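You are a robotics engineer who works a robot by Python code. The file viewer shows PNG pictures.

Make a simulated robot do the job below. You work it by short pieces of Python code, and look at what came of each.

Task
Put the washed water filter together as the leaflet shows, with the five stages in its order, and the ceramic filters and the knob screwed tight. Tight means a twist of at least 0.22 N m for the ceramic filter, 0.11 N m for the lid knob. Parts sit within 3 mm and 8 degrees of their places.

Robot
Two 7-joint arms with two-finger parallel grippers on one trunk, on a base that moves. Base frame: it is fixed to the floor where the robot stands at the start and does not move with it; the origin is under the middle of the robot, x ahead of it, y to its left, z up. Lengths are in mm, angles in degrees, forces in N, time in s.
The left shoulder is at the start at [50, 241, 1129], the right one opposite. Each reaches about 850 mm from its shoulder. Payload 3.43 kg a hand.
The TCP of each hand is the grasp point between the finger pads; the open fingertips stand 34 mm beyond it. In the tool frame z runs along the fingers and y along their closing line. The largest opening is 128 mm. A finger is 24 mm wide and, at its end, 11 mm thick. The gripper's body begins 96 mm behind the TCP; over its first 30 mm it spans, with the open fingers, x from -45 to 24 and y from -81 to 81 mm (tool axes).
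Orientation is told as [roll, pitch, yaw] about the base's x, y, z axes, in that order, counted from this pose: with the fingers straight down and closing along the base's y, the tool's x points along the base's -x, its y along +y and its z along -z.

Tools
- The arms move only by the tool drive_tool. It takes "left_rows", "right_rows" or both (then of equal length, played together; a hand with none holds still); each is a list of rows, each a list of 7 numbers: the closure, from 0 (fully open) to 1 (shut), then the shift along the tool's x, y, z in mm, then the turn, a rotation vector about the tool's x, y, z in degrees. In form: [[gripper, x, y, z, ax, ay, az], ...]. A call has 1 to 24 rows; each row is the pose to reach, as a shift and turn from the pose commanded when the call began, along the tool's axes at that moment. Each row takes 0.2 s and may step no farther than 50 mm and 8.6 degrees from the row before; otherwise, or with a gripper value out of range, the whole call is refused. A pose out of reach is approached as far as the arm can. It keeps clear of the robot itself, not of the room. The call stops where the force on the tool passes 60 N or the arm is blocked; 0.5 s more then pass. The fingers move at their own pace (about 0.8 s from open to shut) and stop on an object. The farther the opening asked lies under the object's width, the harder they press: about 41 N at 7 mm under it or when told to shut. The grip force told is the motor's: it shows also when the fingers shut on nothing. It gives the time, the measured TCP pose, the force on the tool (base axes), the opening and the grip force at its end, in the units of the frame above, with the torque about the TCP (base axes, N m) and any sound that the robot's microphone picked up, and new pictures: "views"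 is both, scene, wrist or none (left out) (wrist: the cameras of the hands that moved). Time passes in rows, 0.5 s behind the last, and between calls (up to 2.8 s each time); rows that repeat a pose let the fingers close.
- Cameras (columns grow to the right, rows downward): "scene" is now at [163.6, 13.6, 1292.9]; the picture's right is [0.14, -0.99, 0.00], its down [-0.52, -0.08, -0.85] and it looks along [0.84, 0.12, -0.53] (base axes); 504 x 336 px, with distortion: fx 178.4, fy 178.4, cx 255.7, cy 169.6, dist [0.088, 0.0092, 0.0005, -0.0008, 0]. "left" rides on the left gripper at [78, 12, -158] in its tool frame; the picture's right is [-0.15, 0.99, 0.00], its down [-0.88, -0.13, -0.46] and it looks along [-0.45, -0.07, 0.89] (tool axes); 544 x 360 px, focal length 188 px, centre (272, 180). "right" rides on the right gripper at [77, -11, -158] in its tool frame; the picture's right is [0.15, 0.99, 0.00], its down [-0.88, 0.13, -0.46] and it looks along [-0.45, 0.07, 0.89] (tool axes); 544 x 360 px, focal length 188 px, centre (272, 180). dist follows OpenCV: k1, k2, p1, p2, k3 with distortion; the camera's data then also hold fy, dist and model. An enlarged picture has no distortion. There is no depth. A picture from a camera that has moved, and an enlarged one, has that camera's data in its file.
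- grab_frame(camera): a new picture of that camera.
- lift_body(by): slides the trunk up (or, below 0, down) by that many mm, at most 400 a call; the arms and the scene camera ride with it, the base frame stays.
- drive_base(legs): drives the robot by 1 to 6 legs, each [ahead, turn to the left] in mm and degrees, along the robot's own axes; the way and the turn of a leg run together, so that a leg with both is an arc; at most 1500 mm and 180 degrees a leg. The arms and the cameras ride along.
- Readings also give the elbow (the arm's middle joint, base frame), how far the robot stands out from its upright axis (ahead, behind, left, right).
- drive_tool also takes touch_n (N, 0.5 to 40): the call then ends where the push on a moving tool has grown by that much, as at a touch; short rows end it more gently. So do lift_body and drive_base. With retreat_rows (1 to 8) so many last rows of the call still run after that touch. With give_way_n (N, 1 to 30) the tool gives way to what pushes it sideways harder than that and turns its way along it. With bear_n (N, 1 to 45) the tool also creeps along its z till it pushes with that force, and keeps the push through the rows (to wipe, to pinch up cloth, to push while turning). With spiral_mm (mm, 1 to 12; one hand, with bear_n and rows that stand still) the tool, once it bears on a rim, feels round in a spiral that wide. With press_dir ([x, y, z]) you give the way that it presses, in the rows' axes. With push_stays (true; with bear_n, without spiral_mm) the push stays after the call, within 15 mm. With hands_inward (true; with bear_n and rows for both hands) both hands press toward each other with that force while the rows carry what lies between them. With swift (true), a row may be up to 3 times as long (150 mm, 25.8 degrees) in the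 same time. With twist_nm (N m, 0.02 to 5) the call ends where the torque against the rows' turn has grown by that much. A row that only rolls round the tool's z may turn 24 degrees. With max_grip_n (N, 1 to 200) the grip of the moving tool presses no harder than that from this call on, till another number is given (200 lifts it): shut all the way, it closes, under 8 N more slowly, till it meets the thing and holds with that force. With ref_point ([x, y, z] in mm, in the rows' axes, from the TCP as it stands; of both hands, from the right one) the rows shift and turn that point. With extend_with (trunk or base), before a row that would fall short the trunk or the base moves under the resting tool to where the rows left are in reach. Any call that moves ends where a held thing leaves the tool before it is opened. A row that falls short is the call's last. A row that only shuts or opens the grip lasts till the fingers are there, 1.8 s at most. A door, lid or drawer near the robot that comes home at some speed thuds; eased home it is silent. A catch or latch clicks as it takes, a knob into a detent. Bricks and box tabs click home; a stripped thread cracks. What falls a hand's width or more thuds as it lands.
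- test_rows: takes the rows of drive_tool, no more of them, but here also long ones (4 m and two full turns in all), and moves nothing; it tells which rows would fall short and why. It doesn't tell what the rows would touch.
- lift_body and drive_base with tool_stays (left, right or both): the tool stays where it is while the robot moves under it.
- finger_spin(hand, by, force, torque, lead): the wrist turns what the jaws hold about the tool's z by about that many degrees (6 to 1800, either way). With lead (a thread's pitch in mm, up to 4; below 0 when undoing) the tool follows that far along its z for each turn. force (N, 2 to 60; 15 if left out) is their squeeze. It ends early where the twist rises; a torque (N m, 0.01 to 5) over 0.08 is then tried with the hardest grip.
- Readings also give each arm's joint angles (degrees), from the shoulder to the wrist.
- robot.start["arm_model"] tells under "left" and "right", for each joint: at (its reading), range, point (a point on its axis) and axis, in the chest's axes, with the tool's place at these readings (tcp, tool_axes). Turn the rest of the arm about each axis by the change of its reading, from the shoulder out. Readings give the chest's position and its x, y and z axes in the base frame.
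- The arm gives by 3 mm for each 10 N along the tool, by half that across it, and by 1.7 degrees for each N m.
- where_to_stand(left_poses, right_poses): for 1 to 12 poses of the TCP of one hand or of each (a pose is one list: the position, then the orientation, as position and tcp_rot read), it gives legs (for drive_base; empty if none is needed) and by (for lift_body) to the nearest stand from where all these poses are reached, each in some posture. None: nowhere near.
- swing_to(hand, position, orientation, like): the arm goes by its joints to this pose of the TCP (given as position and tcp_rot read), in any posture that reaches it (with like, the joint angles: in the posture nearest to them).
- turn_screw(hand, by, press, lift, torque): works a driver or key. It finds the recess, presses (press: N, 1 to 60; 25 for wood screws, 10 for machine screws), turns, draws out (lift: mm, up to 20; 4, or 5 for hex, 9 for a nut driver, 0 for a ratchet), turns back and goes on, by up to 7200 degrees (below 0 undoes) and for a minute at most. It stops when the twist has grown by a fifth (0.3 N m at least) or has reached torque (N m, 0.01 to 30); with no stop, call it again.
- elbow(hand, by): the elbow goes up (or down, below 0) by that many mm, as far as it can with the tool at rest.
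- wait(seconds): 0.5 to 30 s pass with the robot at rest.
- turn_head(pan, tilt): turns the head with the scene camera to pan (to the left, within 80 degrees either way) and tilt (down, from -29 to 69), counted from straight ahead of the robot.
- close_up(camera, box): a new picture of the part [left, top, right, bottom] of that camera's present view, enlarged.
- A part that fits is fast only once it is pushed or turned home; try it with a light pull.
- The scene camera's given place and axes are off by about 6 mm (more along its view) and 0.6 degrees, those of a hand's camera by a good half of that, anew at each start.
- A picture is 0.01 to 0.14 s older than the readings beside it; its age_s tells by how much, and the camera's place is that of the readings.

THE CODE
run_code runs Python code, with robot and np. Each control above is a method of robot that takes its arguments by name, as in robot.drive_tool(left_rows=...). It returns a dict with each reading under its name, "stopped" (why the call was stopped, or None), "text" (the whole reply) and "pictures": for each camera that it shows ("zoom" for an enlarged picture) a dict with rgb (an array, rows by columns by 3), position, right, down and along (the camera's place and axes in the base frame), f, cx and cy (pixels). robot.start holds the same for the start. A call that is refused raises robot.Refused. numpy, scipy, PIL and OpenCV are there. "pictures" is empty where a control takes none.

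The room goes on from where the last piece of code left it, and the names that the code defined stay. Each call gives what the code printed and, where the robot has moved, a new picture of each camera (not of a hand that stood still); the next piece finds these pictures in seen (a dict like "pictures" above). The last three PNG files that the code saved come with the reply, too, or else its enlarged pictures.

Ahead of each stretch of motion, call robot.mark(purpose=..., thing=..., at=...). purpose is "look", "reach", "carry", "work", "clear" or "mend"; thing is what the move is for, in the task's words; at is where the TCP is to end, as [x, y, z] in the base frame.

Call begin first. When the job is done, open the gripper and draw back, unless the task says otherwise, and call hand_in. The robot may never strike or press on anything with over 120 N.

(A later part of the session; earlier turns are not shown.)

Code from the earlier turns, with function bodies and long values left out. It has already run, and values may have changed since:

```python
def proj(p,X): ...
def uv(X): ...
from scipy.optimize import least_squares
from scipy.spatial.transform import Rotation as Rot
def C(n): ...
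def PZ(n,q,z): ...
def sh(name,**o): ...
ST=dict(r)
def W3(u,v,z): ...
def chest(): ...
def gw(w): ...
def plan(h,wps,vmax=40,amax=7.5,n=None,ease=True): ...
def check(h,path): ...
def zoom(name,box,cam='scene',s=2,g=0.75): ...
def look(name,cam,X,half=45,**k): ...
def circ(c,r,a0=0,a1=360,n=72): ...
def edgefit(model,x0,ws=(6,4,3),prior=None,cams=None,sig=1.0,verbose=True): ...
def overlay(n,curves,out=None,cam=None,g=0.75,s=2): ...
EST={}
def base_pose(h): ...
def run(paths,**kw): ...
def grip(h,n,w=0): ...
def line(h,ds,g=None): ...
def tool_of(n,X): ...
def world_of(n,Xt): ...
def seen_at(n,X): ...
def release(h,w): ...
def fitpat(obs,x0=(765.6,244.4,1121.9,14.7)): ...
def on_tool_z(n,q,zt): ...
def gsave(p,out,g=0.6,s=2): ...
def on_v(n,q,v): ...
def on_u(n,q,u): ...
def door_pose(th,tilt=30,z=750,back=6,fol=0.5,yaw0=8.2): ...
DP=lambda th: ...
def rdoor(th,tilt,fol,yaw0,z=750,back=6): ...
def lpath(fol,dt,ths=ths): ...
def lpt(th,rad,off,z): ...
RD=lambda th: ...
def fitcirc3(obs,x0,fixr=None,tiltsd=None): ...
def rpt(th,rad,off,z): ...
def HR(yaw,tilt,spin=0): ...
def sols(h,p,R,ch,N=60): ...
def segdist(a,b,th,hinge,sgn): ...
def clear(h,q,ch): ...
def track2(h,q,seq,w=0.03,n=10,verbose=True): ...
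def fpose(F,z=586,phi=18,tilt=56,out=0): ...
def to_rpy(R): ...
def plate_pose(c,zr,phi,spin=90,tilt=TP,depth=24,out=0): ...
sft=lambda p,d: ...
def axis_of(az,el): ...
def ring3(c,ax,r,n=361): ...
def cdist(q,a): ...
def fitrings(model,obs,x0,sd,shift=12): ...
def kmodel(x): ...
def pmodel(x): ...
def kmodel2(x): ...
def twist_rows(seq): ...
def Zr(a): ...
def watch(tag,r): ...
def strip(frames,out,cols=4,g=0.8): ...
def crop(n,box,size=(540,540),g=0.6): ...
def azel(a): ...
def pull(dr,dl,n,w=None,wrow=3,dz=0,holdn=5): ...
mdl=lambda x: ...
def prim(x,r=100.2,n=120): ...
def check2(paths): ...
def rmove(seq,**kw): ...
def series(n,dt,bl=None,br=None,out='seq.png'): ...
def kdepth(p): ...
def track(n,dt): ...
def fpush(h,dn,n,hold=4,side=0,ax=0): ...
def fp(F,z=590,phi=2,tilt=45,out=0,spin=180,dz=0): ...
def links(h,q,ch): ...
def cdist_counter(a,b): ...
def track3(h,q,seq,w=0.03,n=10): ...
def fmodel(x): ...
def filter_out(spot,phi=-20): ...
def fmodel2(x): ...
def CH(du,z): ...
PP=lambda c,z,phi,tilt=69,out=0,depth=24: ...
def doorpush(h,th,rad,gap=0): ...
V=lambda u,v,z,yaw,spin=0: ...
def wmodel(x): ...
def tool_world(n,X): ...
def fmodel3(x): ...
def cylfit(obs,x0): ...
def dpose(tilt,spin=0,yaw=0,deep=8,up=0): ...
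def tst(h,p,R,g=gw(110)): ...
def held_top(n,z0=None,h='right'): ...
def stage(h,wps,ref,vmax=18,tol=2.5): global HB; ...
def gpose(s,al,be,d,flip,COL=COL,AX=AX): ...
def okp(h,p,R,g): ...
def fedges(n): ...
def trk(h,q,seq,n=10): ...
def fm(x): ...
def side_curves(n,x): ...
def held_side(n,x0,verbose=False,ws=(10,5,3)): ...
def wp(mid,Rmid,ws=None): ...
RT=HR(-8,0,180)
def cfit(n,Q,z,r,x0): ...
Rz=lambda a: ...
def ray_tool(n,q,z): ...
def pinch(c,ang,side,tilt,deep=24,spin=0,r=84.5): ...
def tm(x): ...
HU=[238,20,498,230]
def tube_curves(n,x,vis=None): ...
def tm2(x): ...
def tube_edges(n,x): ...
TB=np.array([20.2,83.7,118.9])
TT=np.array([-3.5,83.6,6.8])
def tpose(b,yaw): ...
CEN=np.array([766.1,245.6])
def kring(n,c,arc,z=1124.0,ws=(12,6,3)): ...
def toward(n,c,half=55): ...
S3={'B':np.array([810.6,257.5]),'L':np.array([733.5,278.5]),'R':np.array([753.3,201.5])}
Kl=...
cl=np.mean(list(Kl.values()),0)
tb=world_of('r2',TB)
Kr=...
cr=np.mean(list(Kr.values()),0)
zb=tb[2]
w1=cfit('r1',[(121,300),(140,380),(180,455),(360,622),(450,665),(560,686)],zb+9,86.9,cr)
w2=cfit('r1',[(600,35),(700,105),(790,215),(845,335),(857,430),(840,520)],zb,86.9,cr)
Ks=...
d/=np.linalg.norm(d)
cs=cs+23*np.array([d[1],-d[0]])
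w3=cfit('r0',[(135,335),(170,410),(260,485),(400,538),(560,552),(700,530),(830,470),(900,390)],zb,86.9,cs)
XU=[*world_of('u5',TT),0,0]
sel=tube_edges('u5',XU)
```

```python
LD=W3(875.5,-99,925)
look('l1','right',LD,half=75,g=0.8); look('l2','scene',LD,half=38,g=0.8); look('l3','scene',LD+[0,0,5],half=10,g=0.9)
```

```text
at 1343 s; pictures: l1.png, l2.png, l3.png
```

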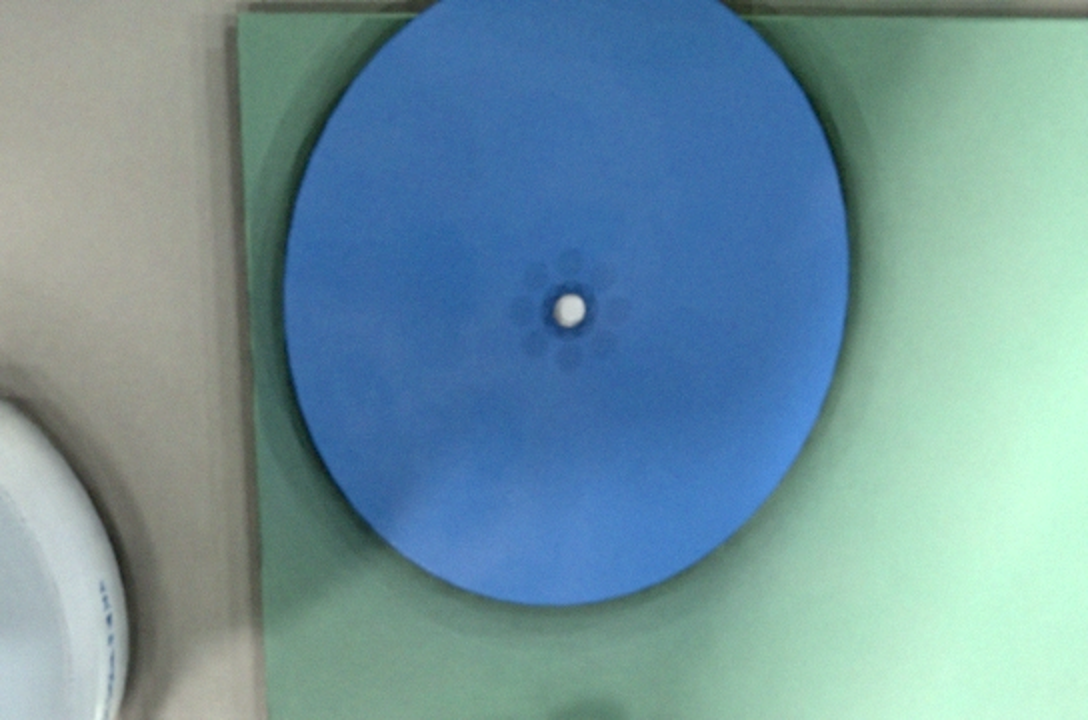

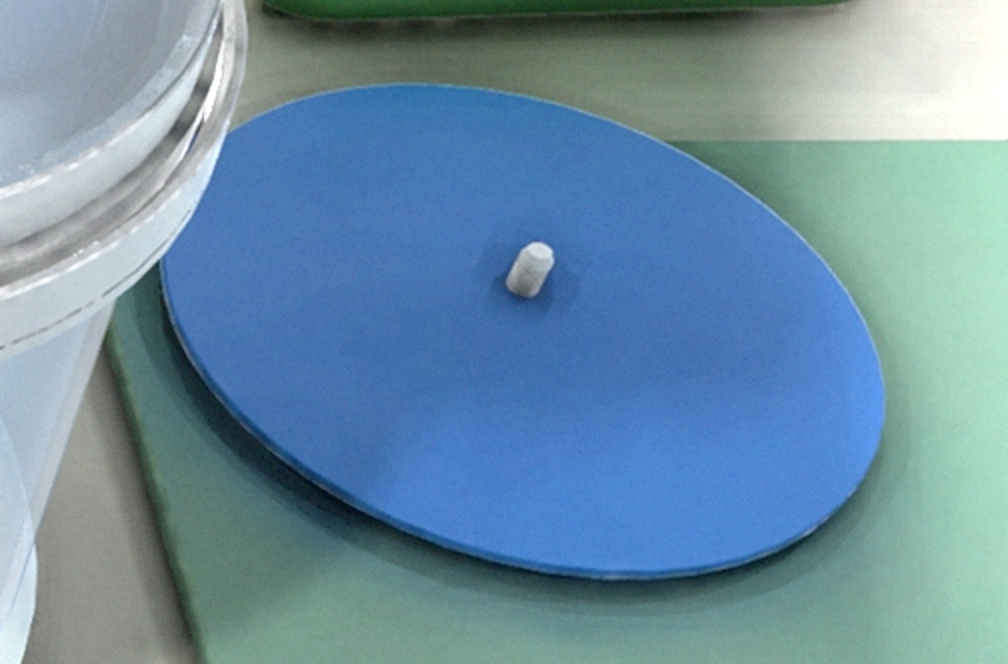

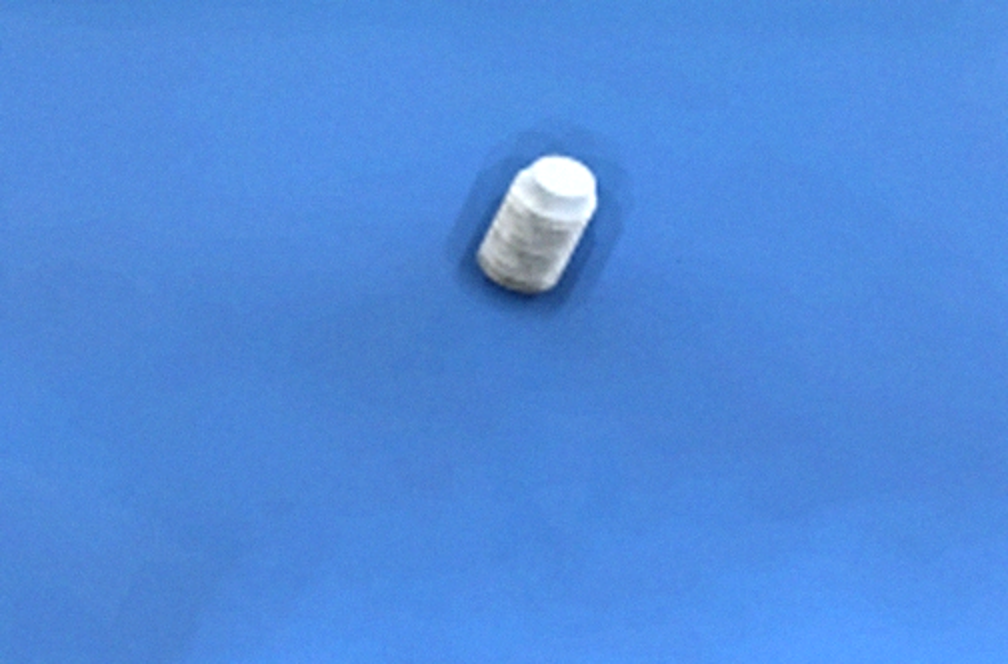

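```python
ST_top=sh('stud top',l1=(569,312),l3=(564,178))
def onaxis(n,q,c):
    s=least_squares(lambda z:(proj(C(n),[c[0],c[1],z[0]])[0]*2-np.array(q))-(proj(C(n),c)[0]*2-np.array((564,178))),[c[2]-14]); return s.x[0]
print('stud base z',onaxis('l3',(517,265),ST_top))
xl=edgefit(lambda x:[('l1',circ(x[:3],x[3],60,300,60)),('l2',circ(x[:3],x[3],-100,20,40))],[ST_top[0],ST_top[1],920,87],ws=(14,7,3)); print(uv(xl[:3]))
overlay('l2',[circ(xl[:3],xl[3])]); overlay('l1',[circ(xl[:3],xl[3])])
for z in (1265,1280,1295):
    print(z,tst('right',np.array([*CEN,z]),RT,gw(10)))
print(tst('right',np.array([ST_top[0],ST_top[1],960]),RT,gw(30)))
ch=chest(); pr,Rr=base_pose('right')
trk('right',ST['right_joint angles'],[(pr,Rr,ch),(np.array([ST_top[0],ST_top[1],1000]),RT,ch),(np.array([ST_top[0],ST_top[1],960]),RT,ch),(W3(830,-80,1200),RT,ch),(W3(810,-40,1285),RT,ch),(np.array([*CEN,1285]),RT,ch)])
```

```text
stud top [894.   23.9 940.6] uv [ 888.3 -103.9  940.6] [0.3, 0.3]
stud base z 928.2449500427061
fit [894.51  23.59 920.93  87.7 ] med res 0.23
[ 888.7 -104.2  920.9]
1265 every row is in reach
1280 every row is in reach
1295 every row is in reach
every row is in reach
   [ 888. -104. 1000.] err 0.0 marg 11 jump 4 el [ 609. -213. 1257.] wr [ 888. -104. 1236.] [100.0, 37.0, -106.0, 62.0, -78.0, 85.0, 33.0]
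   [ 888. -104.  960.] err 0.0 marg 30 jump 1 el [ 611. -215. 1229.] wr [ 888. -104. 1196.] [94.0, 37.0, -101.0, 62.0, -83.0, 83.0, 34.0]
   [ 830.  -80. 1200.] err 0.0 marg 11 jump 3 el [ 572. -212. 1356.] wr [ 830.  -80. 1436.] [124.0, 36.0, -107.0, 67.0, -67.0, 104.0, 39.0]
   [ 810.  -40. 1285.] err 0.0 marg 5 jump 2 el [ 562. -167. 1408.] wr [ 810.  -40. 1521.] [134.0, 27.0, -112.0, 58.0, -57.0, 110.0, 39.0]
   [ 793.  134. 1285.] err 0.0 marg 6 jump 3 el [ 584.  -56. 1419.] wr [ 793.  134. 1521.] [132.0, 6.0, -108.0, 50.0, -50.0, 107.0, 53.0]
at 1343 s; pictures: scene, l2.png, l1.png
```

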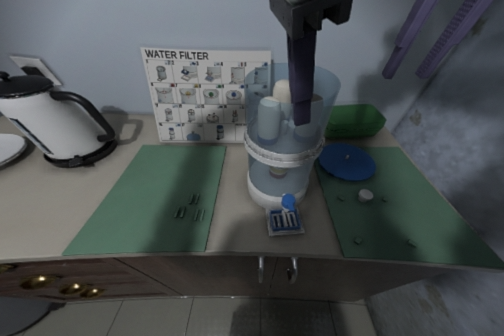

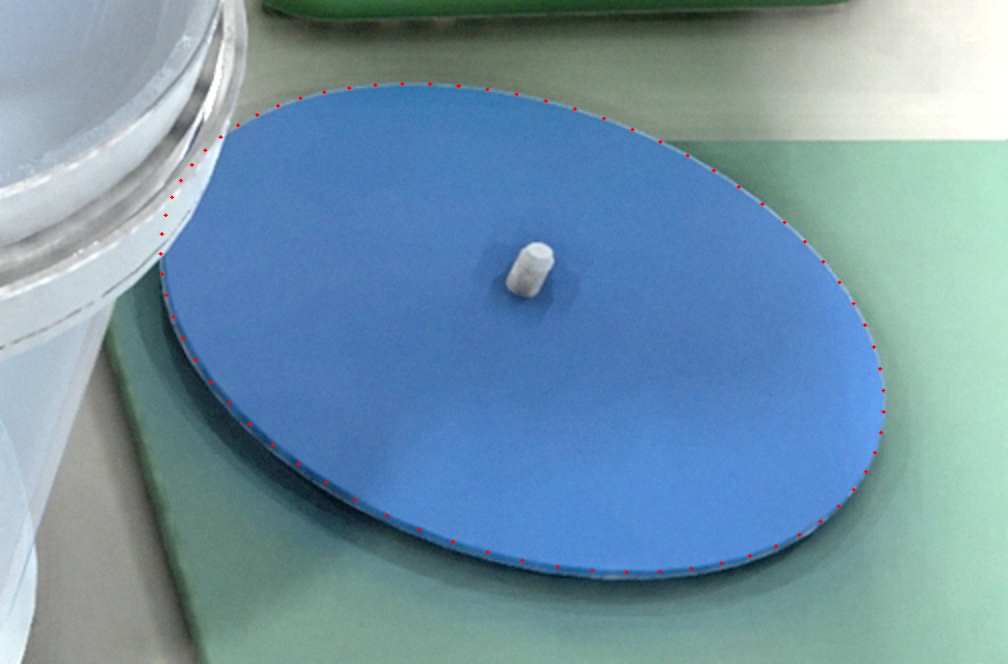

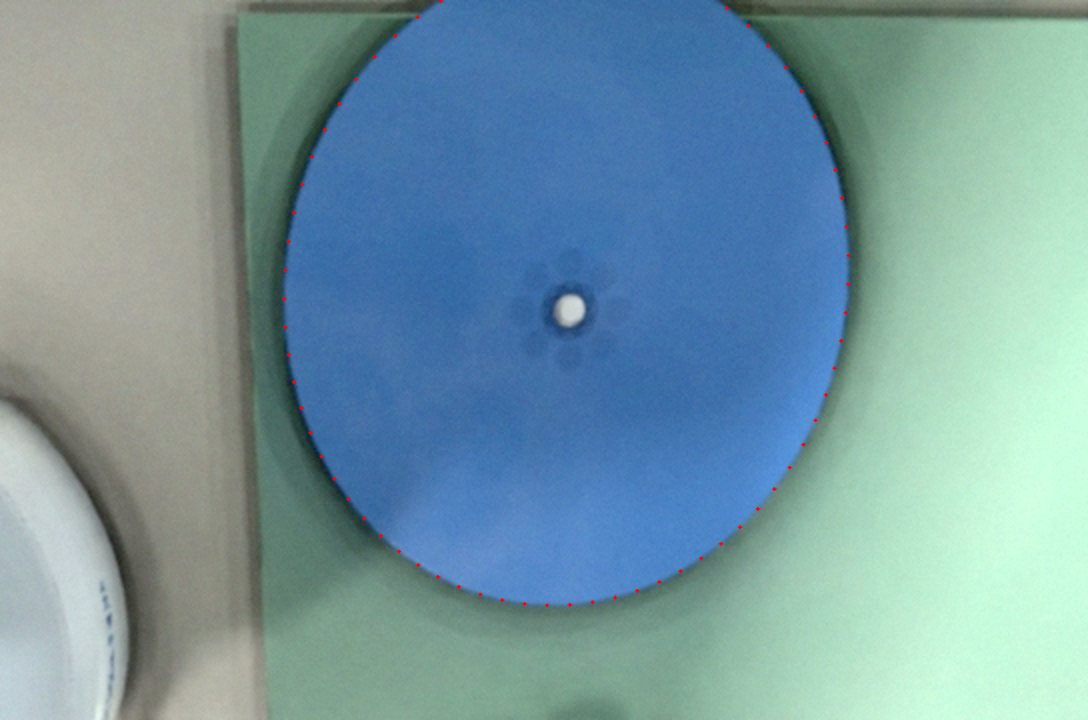

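```python
robot.mark(purpose='clear',thing='upper tank',at=W3(735,335,1265).round().tolist())
release('left',16)
pl,Rl=base_pose('left')
PL=plan('left',[(pl+[0,0,22],Rl,None),(pl+W3(0,6,46),Rl,None),(W3(715,230,1275),HR(-55,12,0),None),(W3(735,335,1265),HR(-20,10,0),None)],vmax=28,amax=6)
hov=np.array([894.3,23.7,990])
PRr=plan('right',[(W3(862,-92,1110),RT,None),(hov,RT,gw(22))],n=len(PL))
if check2({'left':PL,'right':PRr}):
    robot.mark(purpose='reach',thing='lid',at=[894,24,963])
    r=run({'left':PL,'right':PRr})
    look('l1','right',np.array([894.3,23.7,935]),half=35,g=0.9); look('l3','scene',np.array([894.3,23.7,945]),half=18,g=0.9); zoom('l4',[152,20,392,230],'right',g=0.8)
```

```text
every row is in reach
left pos [679.8, 437.3, 1264.2] uv [ 735.2  335.9 1264.2] rot [-0.4, -10.0, -11.7] F [0.8, -1.5, 0.2] T [0.06, 0.0, 0.01] w 16.6 gf 0.0 q [133.  32. -97.  89. 121. -98.  38.]
right pos [896.2, 24.1, 991.9] uv [ 890.5 -104.   991.9] rot [0.1, -0.1, -179.5] F [0.2, -0.4, 0.2] T [-0.02, -0.02, 0.02] w 27.9 gf 0.1 q [ 103.   34. -115.   61.  -72.   81.   31.]
t 1347.3 stopped: None ["left joints allow a turn about the tool's z of: [210.0, -160.0]", "right joints allow a turn about the tool's z of: [140.0, -200.0]", 'stops so far: 2, the hardest at 61 N']
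left est [ 680.2  436.8 1265.2] uv [ 735.5  335.3 1265.2] read-est [-0.4  0.5 -1. ] cam-est [1.  0.1 1.1]
right est [894.9  24.3 991.1] uv [ 889.3 -103.5  991.1] read-est [ 1.3 -0.2  0.8] cam-est [-0.1  1.   0.8]
at 1347 s; pictures: scene, right, left, l1.png, l3.png, l4.png
```

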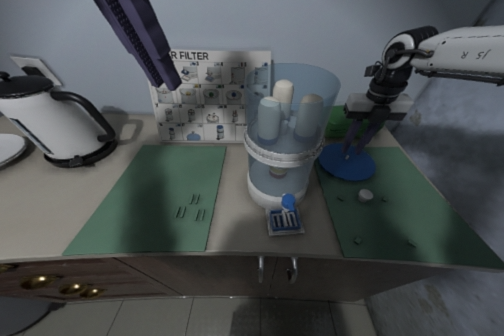

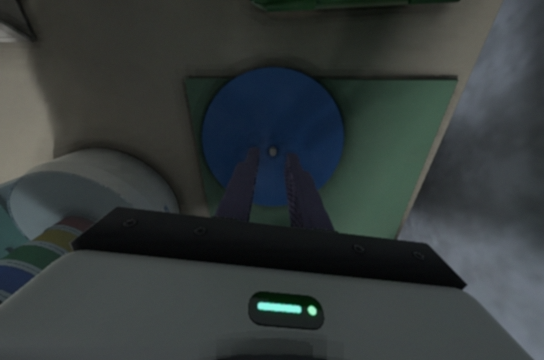

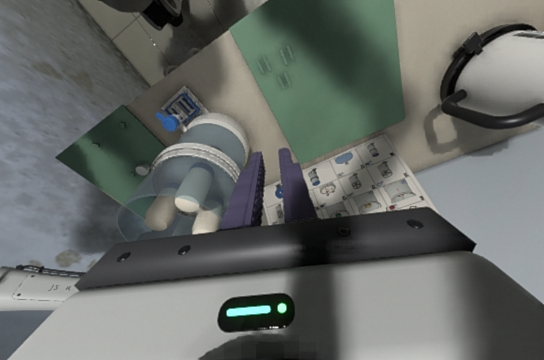

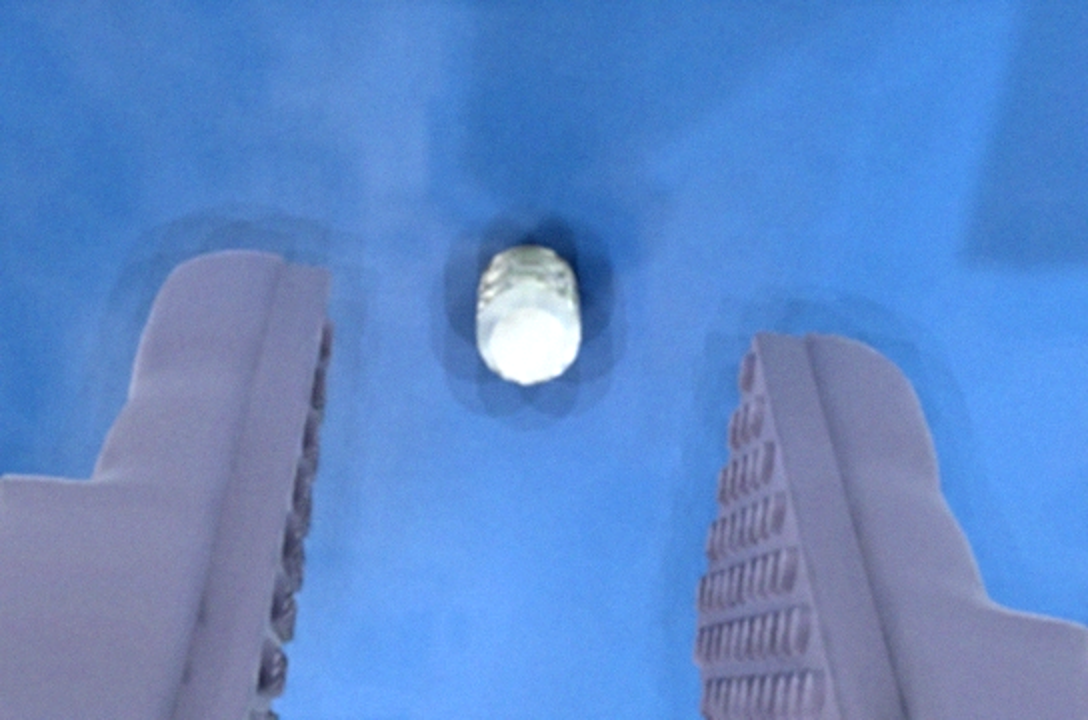

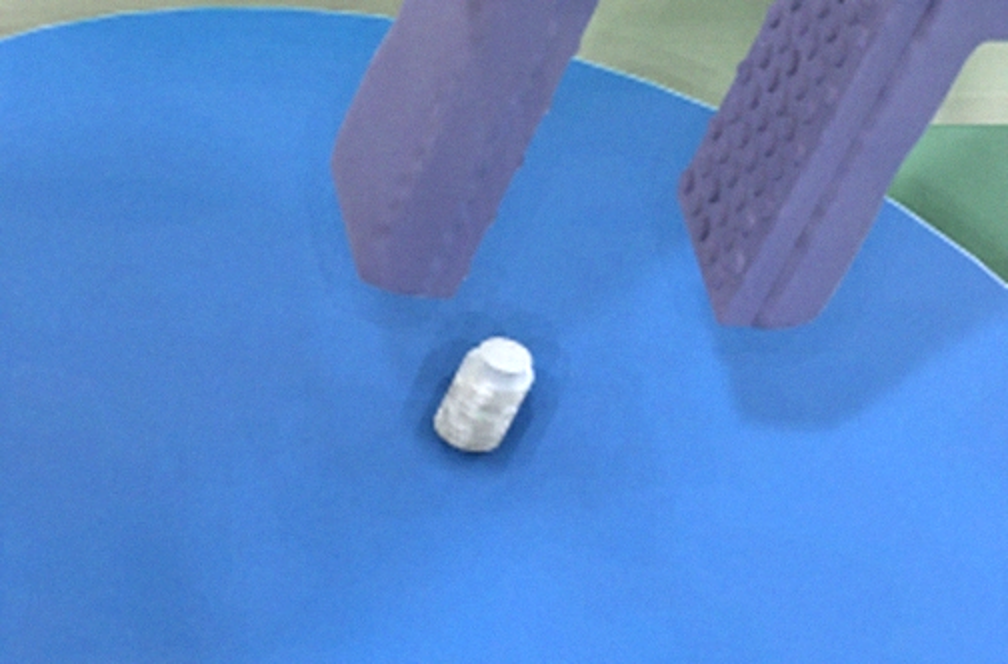

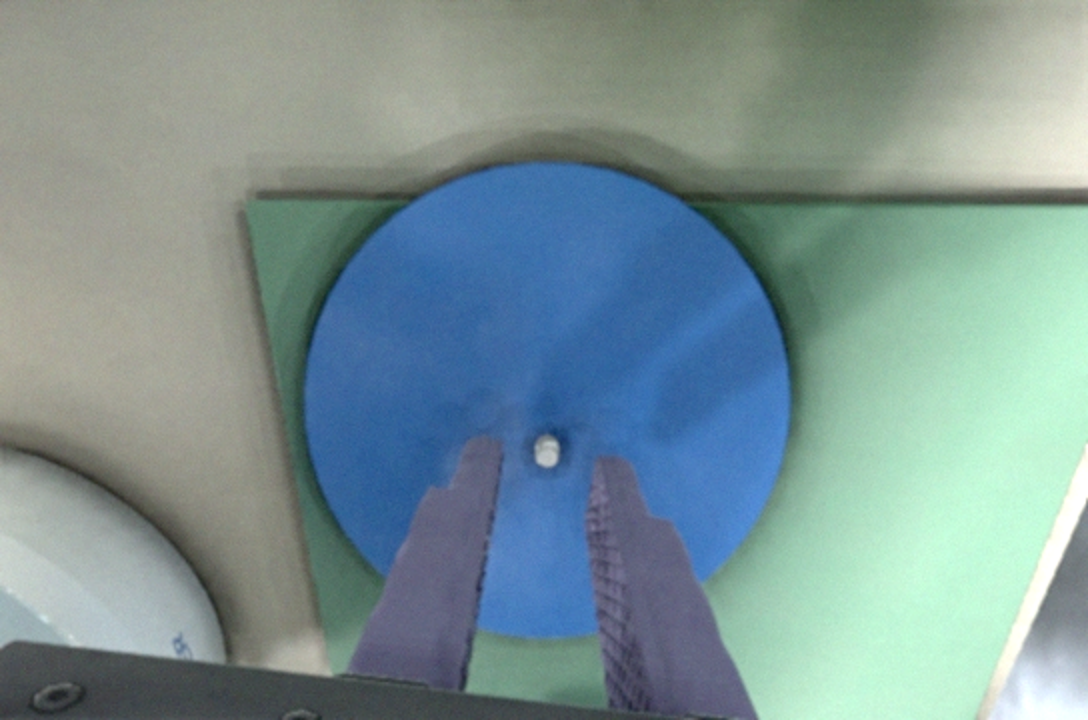

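```python
xl=edgefit(lambda x:[('l4',circ(x[:3],87.7,-120,120,80))],[894.5,23.6,921],ws=(10,5,3))
st=PZ('l1',(529,345),xl[2]+19.7); print('lid',tool_of('l4',xl).round(1),'stud',tool_of('l1',st).round(1),seen_at('l1',st).round(1))
c=(seen_at('l1',st)+seen_at('l4',xl))/2; zt=seen_at('l4',xl)[2]+7.3+34.4; print(c,zt)
pr,Rr=base_pose('right'); d=c-pr
robot.mark(purpose='reach',thing='lid',at=[round(c[0],1),round(c[1],1),round(zt)])
dz=pr[2]-zt
r=run({'right':line('right',[(d[0],d[1],-z) for z in (5,10,15,20,dz-4,dz-2,dz-0.5,dz+1,dz+2.5,dz+4)],g=gw(18))},touch_n=2.0)
look('l1','right',np.array([894.3,23.7,935]),half=35,g=0.9); look('l3','scene',np.array([894.3,23.7,940]),half=18,g=0.9)
```

```text
fit [897.    25.35 921.09] med res 0.05
lid [ 2.2  0.2 70.9] stud [ 2.6  0.2 51.2] [897.5  24.2 939.9]
[897.31  24.19 930.1 ] 961.9495518706123
right pos [897.2, 22.9, 958.1] uv [ 891.3 -105.3  958.1] rot [0.0, 0.1, -179.6] F [-0.3, -1.1, 0.5] T [-0.02, -0.03, -0.01] w 20.3 gf 0.0 q [ 100.   34. -115.   61.  -73.   77.   31.]
t 1350.1 stopped: None ["right joints allow a turn about the tool's z of: [150.0, -200.0]", 'stops so far: 2, the hardest at 61 N']
right est [897.1  24.  958.1] uv [ 891.3 -104.2  958.1] read-est [ 0.1 -1.1  0. ] cam-est [-0.4  0.6  0.1]
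at 1350 s; pictures: scene, right, l1.png, l3.png
```

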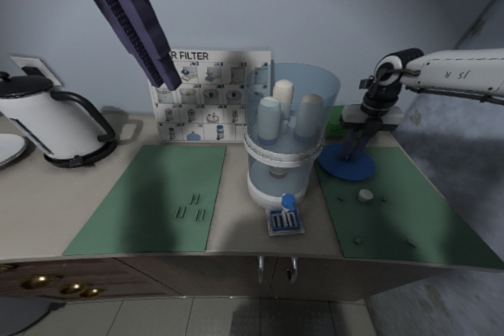

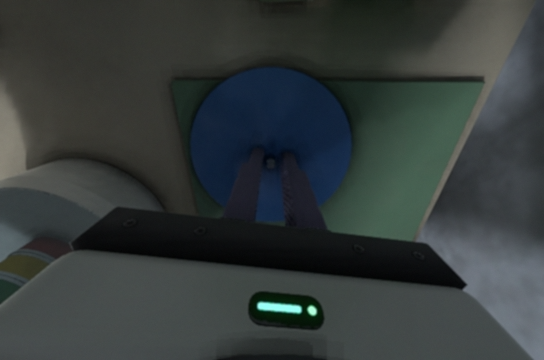

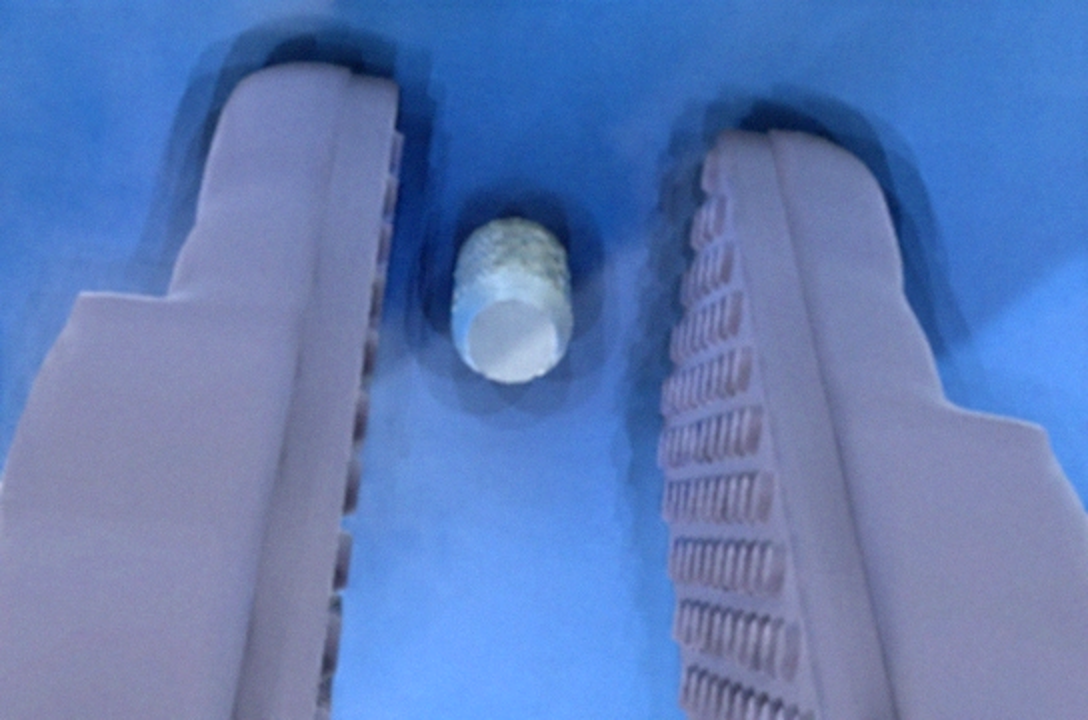

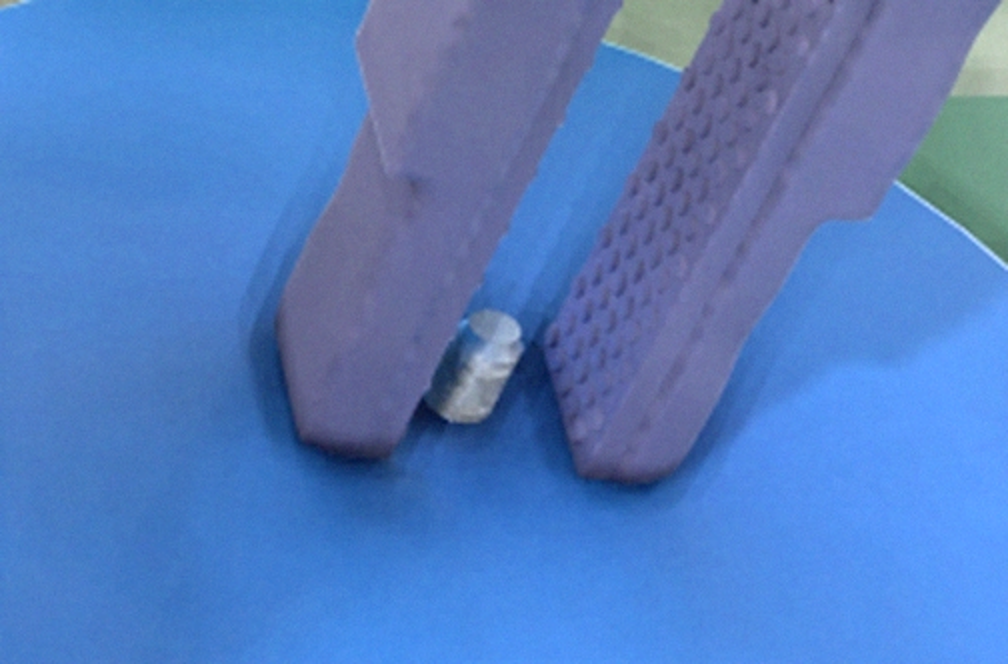

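```python
HL=[152,30,392,230]
def lid_curves(n,x,arc=(-112,112)):
    ax=Rot.from_euler('xy',x[3:5],degrees=True).as_matrix(); a=np.radians(np.linspace(*arc,90)); return [(n,np.array(x[:3])+87.7*(np.cos(a)[:,None]*ax[:,0]+np.sin(a)[:,None]*ax[:,1]))]
grip('right',20,w=0)
zoom('l4',HL,'right',g=0.8); xa=edgefit(lambda x:[('l4',circ(x[:3],87.7,-112,112,80))],[897,24.5,921],ws=(10,5,3)); LT=tool_of('l4',xa); print(LT.round(1))
robot.mark(purpose='carry',thing='lid',at=[766,245.5,1257])
r=run({'right':plan('right',[(base_pose('right')[0]+[0,0,12],RT,None)],n=4)})
zoom('l5',HL,'right',g=0.8); xb=edgefit(lambda x:lid_curves('l5',x),[*world_of('l5',LT),0,0],ws=(10,5,3)); print(tool_of('l5',xb[:3]).round(1))
overlay('l5',[lid_curves('l5',xb)[0][1]])
look('l2','scene',np.array([897,24,930]),half=38,g=0.8)
```

```text
right pos [897.2, 22.8, 958.1] uv [ 891.3 -105.4  958.1] rot [0.0, 0.1, -179.6] F [0.1, -0.3, 0.0] T [-0.04, -0.05, 0.01] w 6.6 gf 33.3 q [ 100.   34. -115.   61.  -73.   77.   31.]
t 1351.1 stopped: None ["right joints allow a turn about the tool's z of: [150.0, -200.0]", 'stops so far: 2, the hardest at 61 N']
fit [896.95  25.07 919.72] med res 0.03
[ 0.  -0.3 38.4]
right pos [897.3, 22.8, 970.4] uv [ 891.4 -105.4  970.4] rot [-0.1, 0.1, -179.6] F [-0.9, -0.5, -0.5] T [0.01, 0.0, -0.03] w 6.6 gf 33.4 q [ 101.   35. -115.   61.  -73.   79.   31.]
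t 1352.3 stopped: None ["right joints allow a turn about the tool's z of: [150.0, -200.0]", 'stops so far: 2, the hardest at 61 N']
right est [896.8  23.8 970.2] uv [ 891.1 -104.3  970.2] read-est [ 0.5 -1.   0.2] cam-est [-0.7  0.6  0. ]
fit [896.35  24.8  931.61   0.32  -0.08] med res 0.02
[ 0.1 -0.2 38.6]
at 1352 s; pictures: scene, right, l4.png, l5.png, l2.png
```

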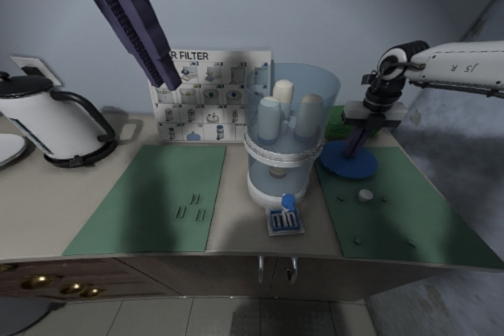

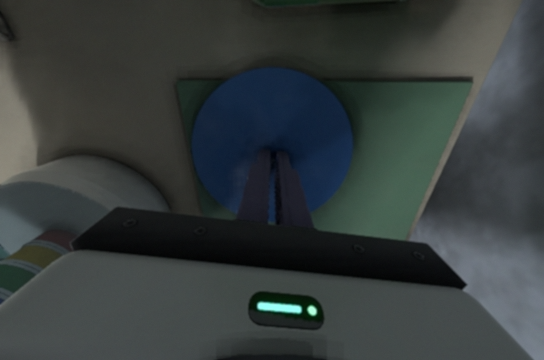

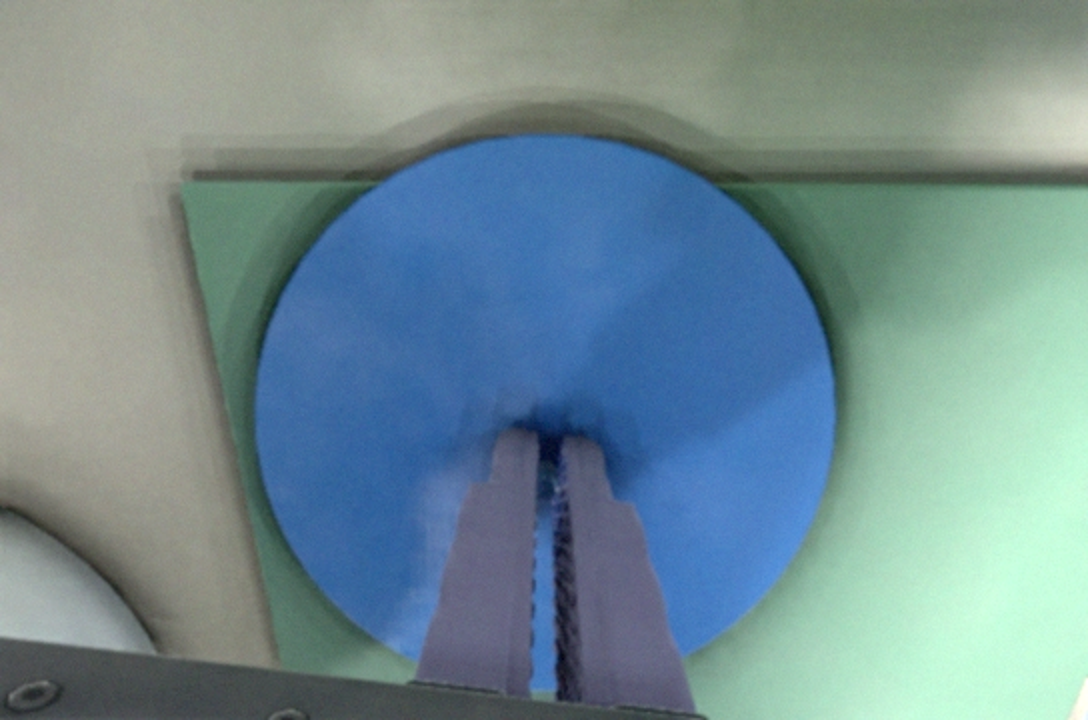

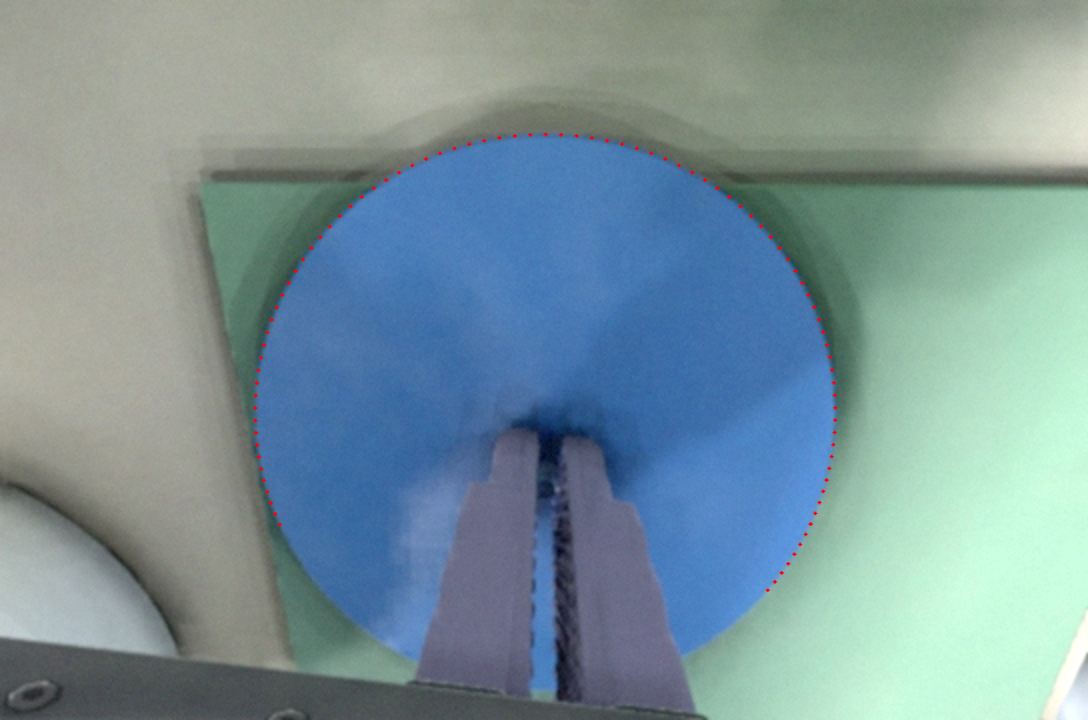

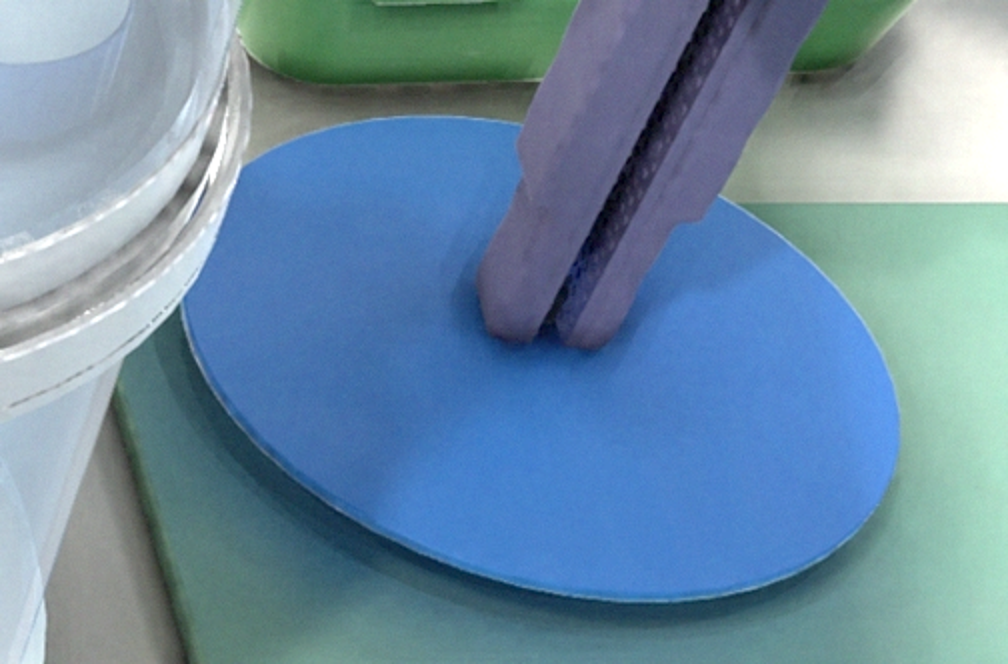

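```python
CL=np.array([765.8,245.2])
PRr=plan('right',[(W3(872,-104,1100),RT,None),(W3(835,-88,1240),RT,None),(W3(815,-40,1283),RT,None),(W3(800,60,1284),RT,None),(np.array([*CL,1275]),RT,None)],vmax=26)
print(len(PRr))
if check('right',PRr):
    r=run({'right':PRr[:5]}) if False else None
    r=run({'right':PRr})
    zoom('l5',HL,'right',g=0.8); xb=edgefit(lambda x:lid_curves('l5',x),[*world_of('l5',LT),0,0],ws=(10,5,3)); print(tool_of('l5',xb[:3]).round(1))
    look('m0','scene',np.array([*CL,1222]),half=62,g=0.9); look('m1','left',np.array([*CL,1222]),half=100,g=0.9); look('m2','right',np.array([*CL,1200]),half=125,g=0.8)
```

```text
26
every row is in reach
right pos [766.3, 246.6, 1273.3] uv [ 793.6  134.8 1273.3] rot [0.1, -0.1, -179.6] F [0.2, 0.1, -0.9] T [0.02, -0.03, 0.03] w 6.4 gf 33.2 q [ 130.    6. -105.   52.  -52.  107.   55.]
t 1358.2 stopped: None ["right joints allow a turn about the tool's z of: [130.0, -230.0]", 'stops so far: 2, the hardest at 61 N']
right est [ 766.1  246.  1274.1] uv [ 793.4  134.2 1274.1] read-est [ 0.2  0.6 -0.8] cam-est [ 0.3  0.5 -0.5]
fit [ 766.12  246.73 1234.46   -0.29    0.89] med res 0.22
[-0.1 -0.3 39.2]
at 1358 s; pictures: scene, right, m0.png, m1.png, m2.png
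```

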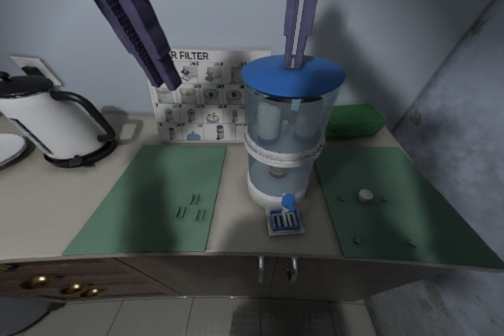

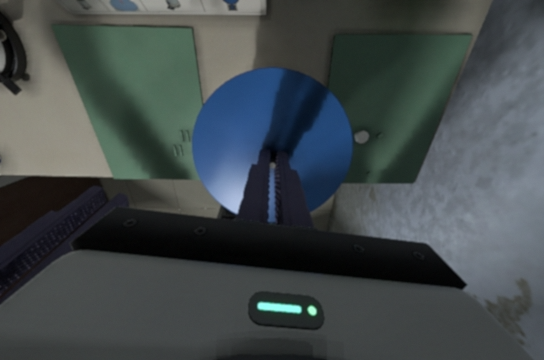

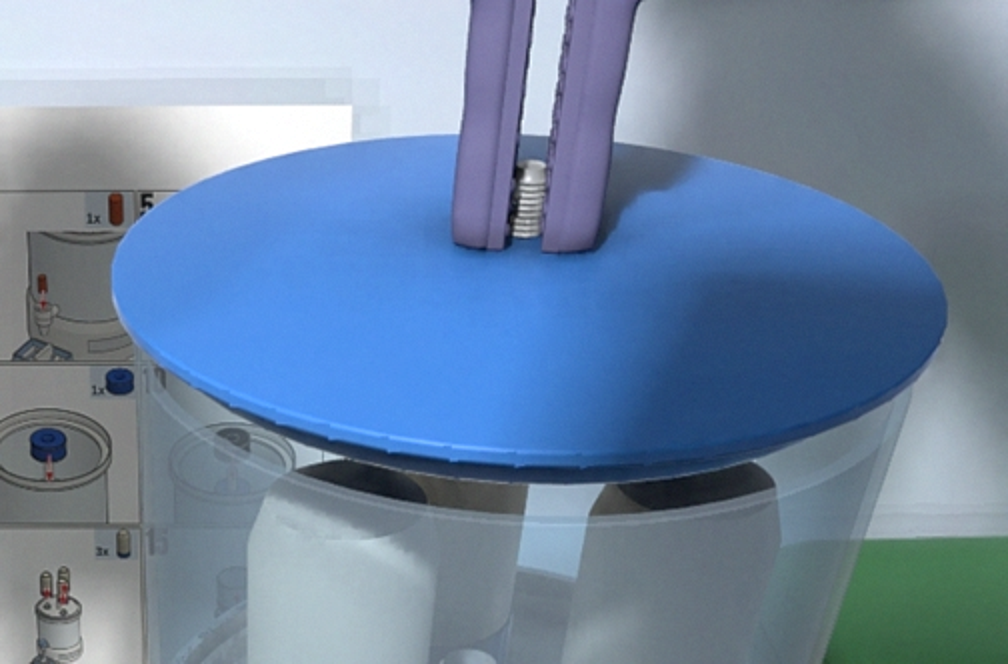

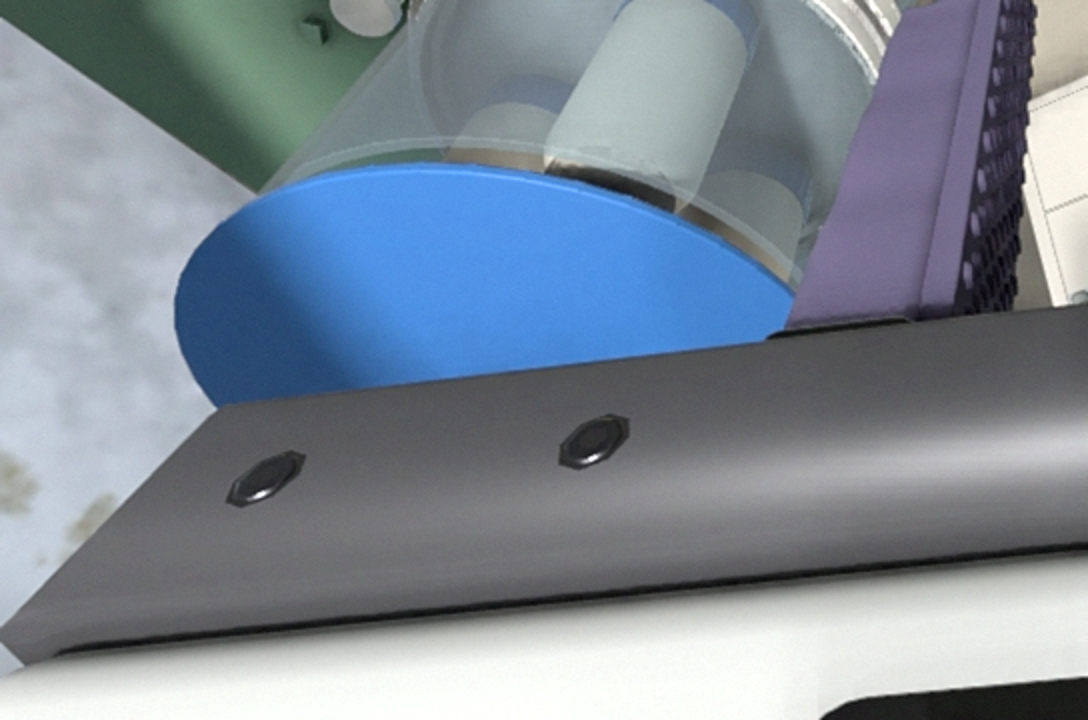

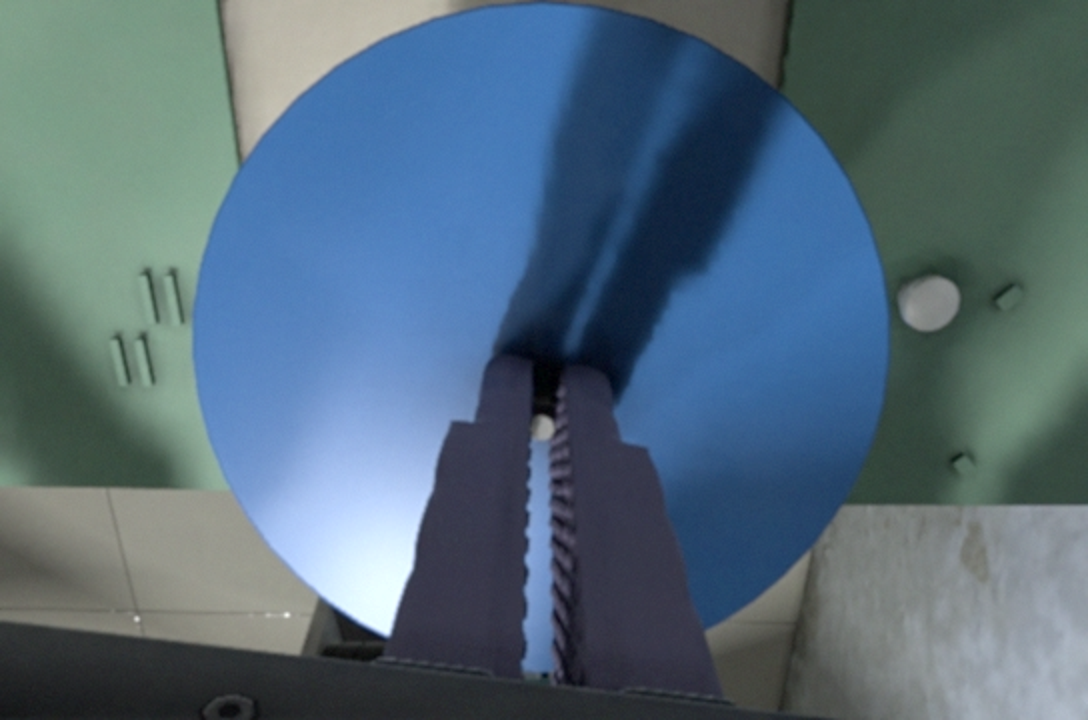

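```python
def arcpts(n,c,r,half,far=False,N=70):
    d=np.array(C(n)['position'][:2])-np.array(c[:2]); a=np.degrees(np.arctan2(d[1],d[0]))+(180 if far else 0); return circ(c,r,a-half,a+half,N)
for n in ('m0',):
    xl=edgefit(lambda x:[(n,arcpts(n,x,87.7,85,True)),(n,arcpts(n,x-[0,0,2.0],87.7,60))],[766,245,1235],ws=(10,5,3))
    xt0=cfit(n,[(200,440),(300,490),(420,518),(540,527),(660,522),(780,498),(860,455)],1218,85.6,CL)
    xt=edgefit(lambda x:[(n,arcpts(n,[x[0],x[1],1218],85.6,62))],xt0,ws=(2.5,2))
    print('scene offset',(xt-xl[:2]).round(1))
    overlay(n,[circ(xl,87.7),circ([*xt,1218],85.6),circ([*xt,1218],83.1),circ(xl-[0,0,11.7],82)])
n='m1'
a=cfit(n,[(260,195),(200,245),(175,300),(185,365),(215,405)],1235,87.7,CL); a2=cfit(n,[(260,195),(200,245),(175,300),(185,365),(215,405),(340,170),(430,163),(540,173),(650,205),(730,245),(793,295)],1234,87.7,CL)
b=cfit(n,[(290,172),(360,148),(450,137),(540,143),(640,168),(720,205),(795,265)],1218,85.6,CL); print('left offset',(b-a2).round(1))
overlay(n,[circ([*a2,1234],87.7),circ([*b,1218],85.6)])
```

```text
fit [ 767.19  244.76 1233.17] med res 0.49
m0 [768.4 245.1] [-0.8  0.5  0.4 -0.2 -0.1  0.4 -0.6]
fit [768.66 243.93] med res 0.11
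scene offset [ 1.5 -0.8]
m1 [767.1 246.4] [ 0.6 -0.7 -0.3  0.6 -0.1]
m1 [766.2 246.8] [-0.6 -1.3 -0.2  1.6  1.4 -0.4 -0.2  0.6  0.9  0.8  0.2]
m1 [769.4 243.8] [ 0.3 -0.5 -0.3  0.1  0.5  0.4 -0.6]
left offset [ 3.2 -3. ]
at 1358 s; pictures: m0.png, m1.png
```

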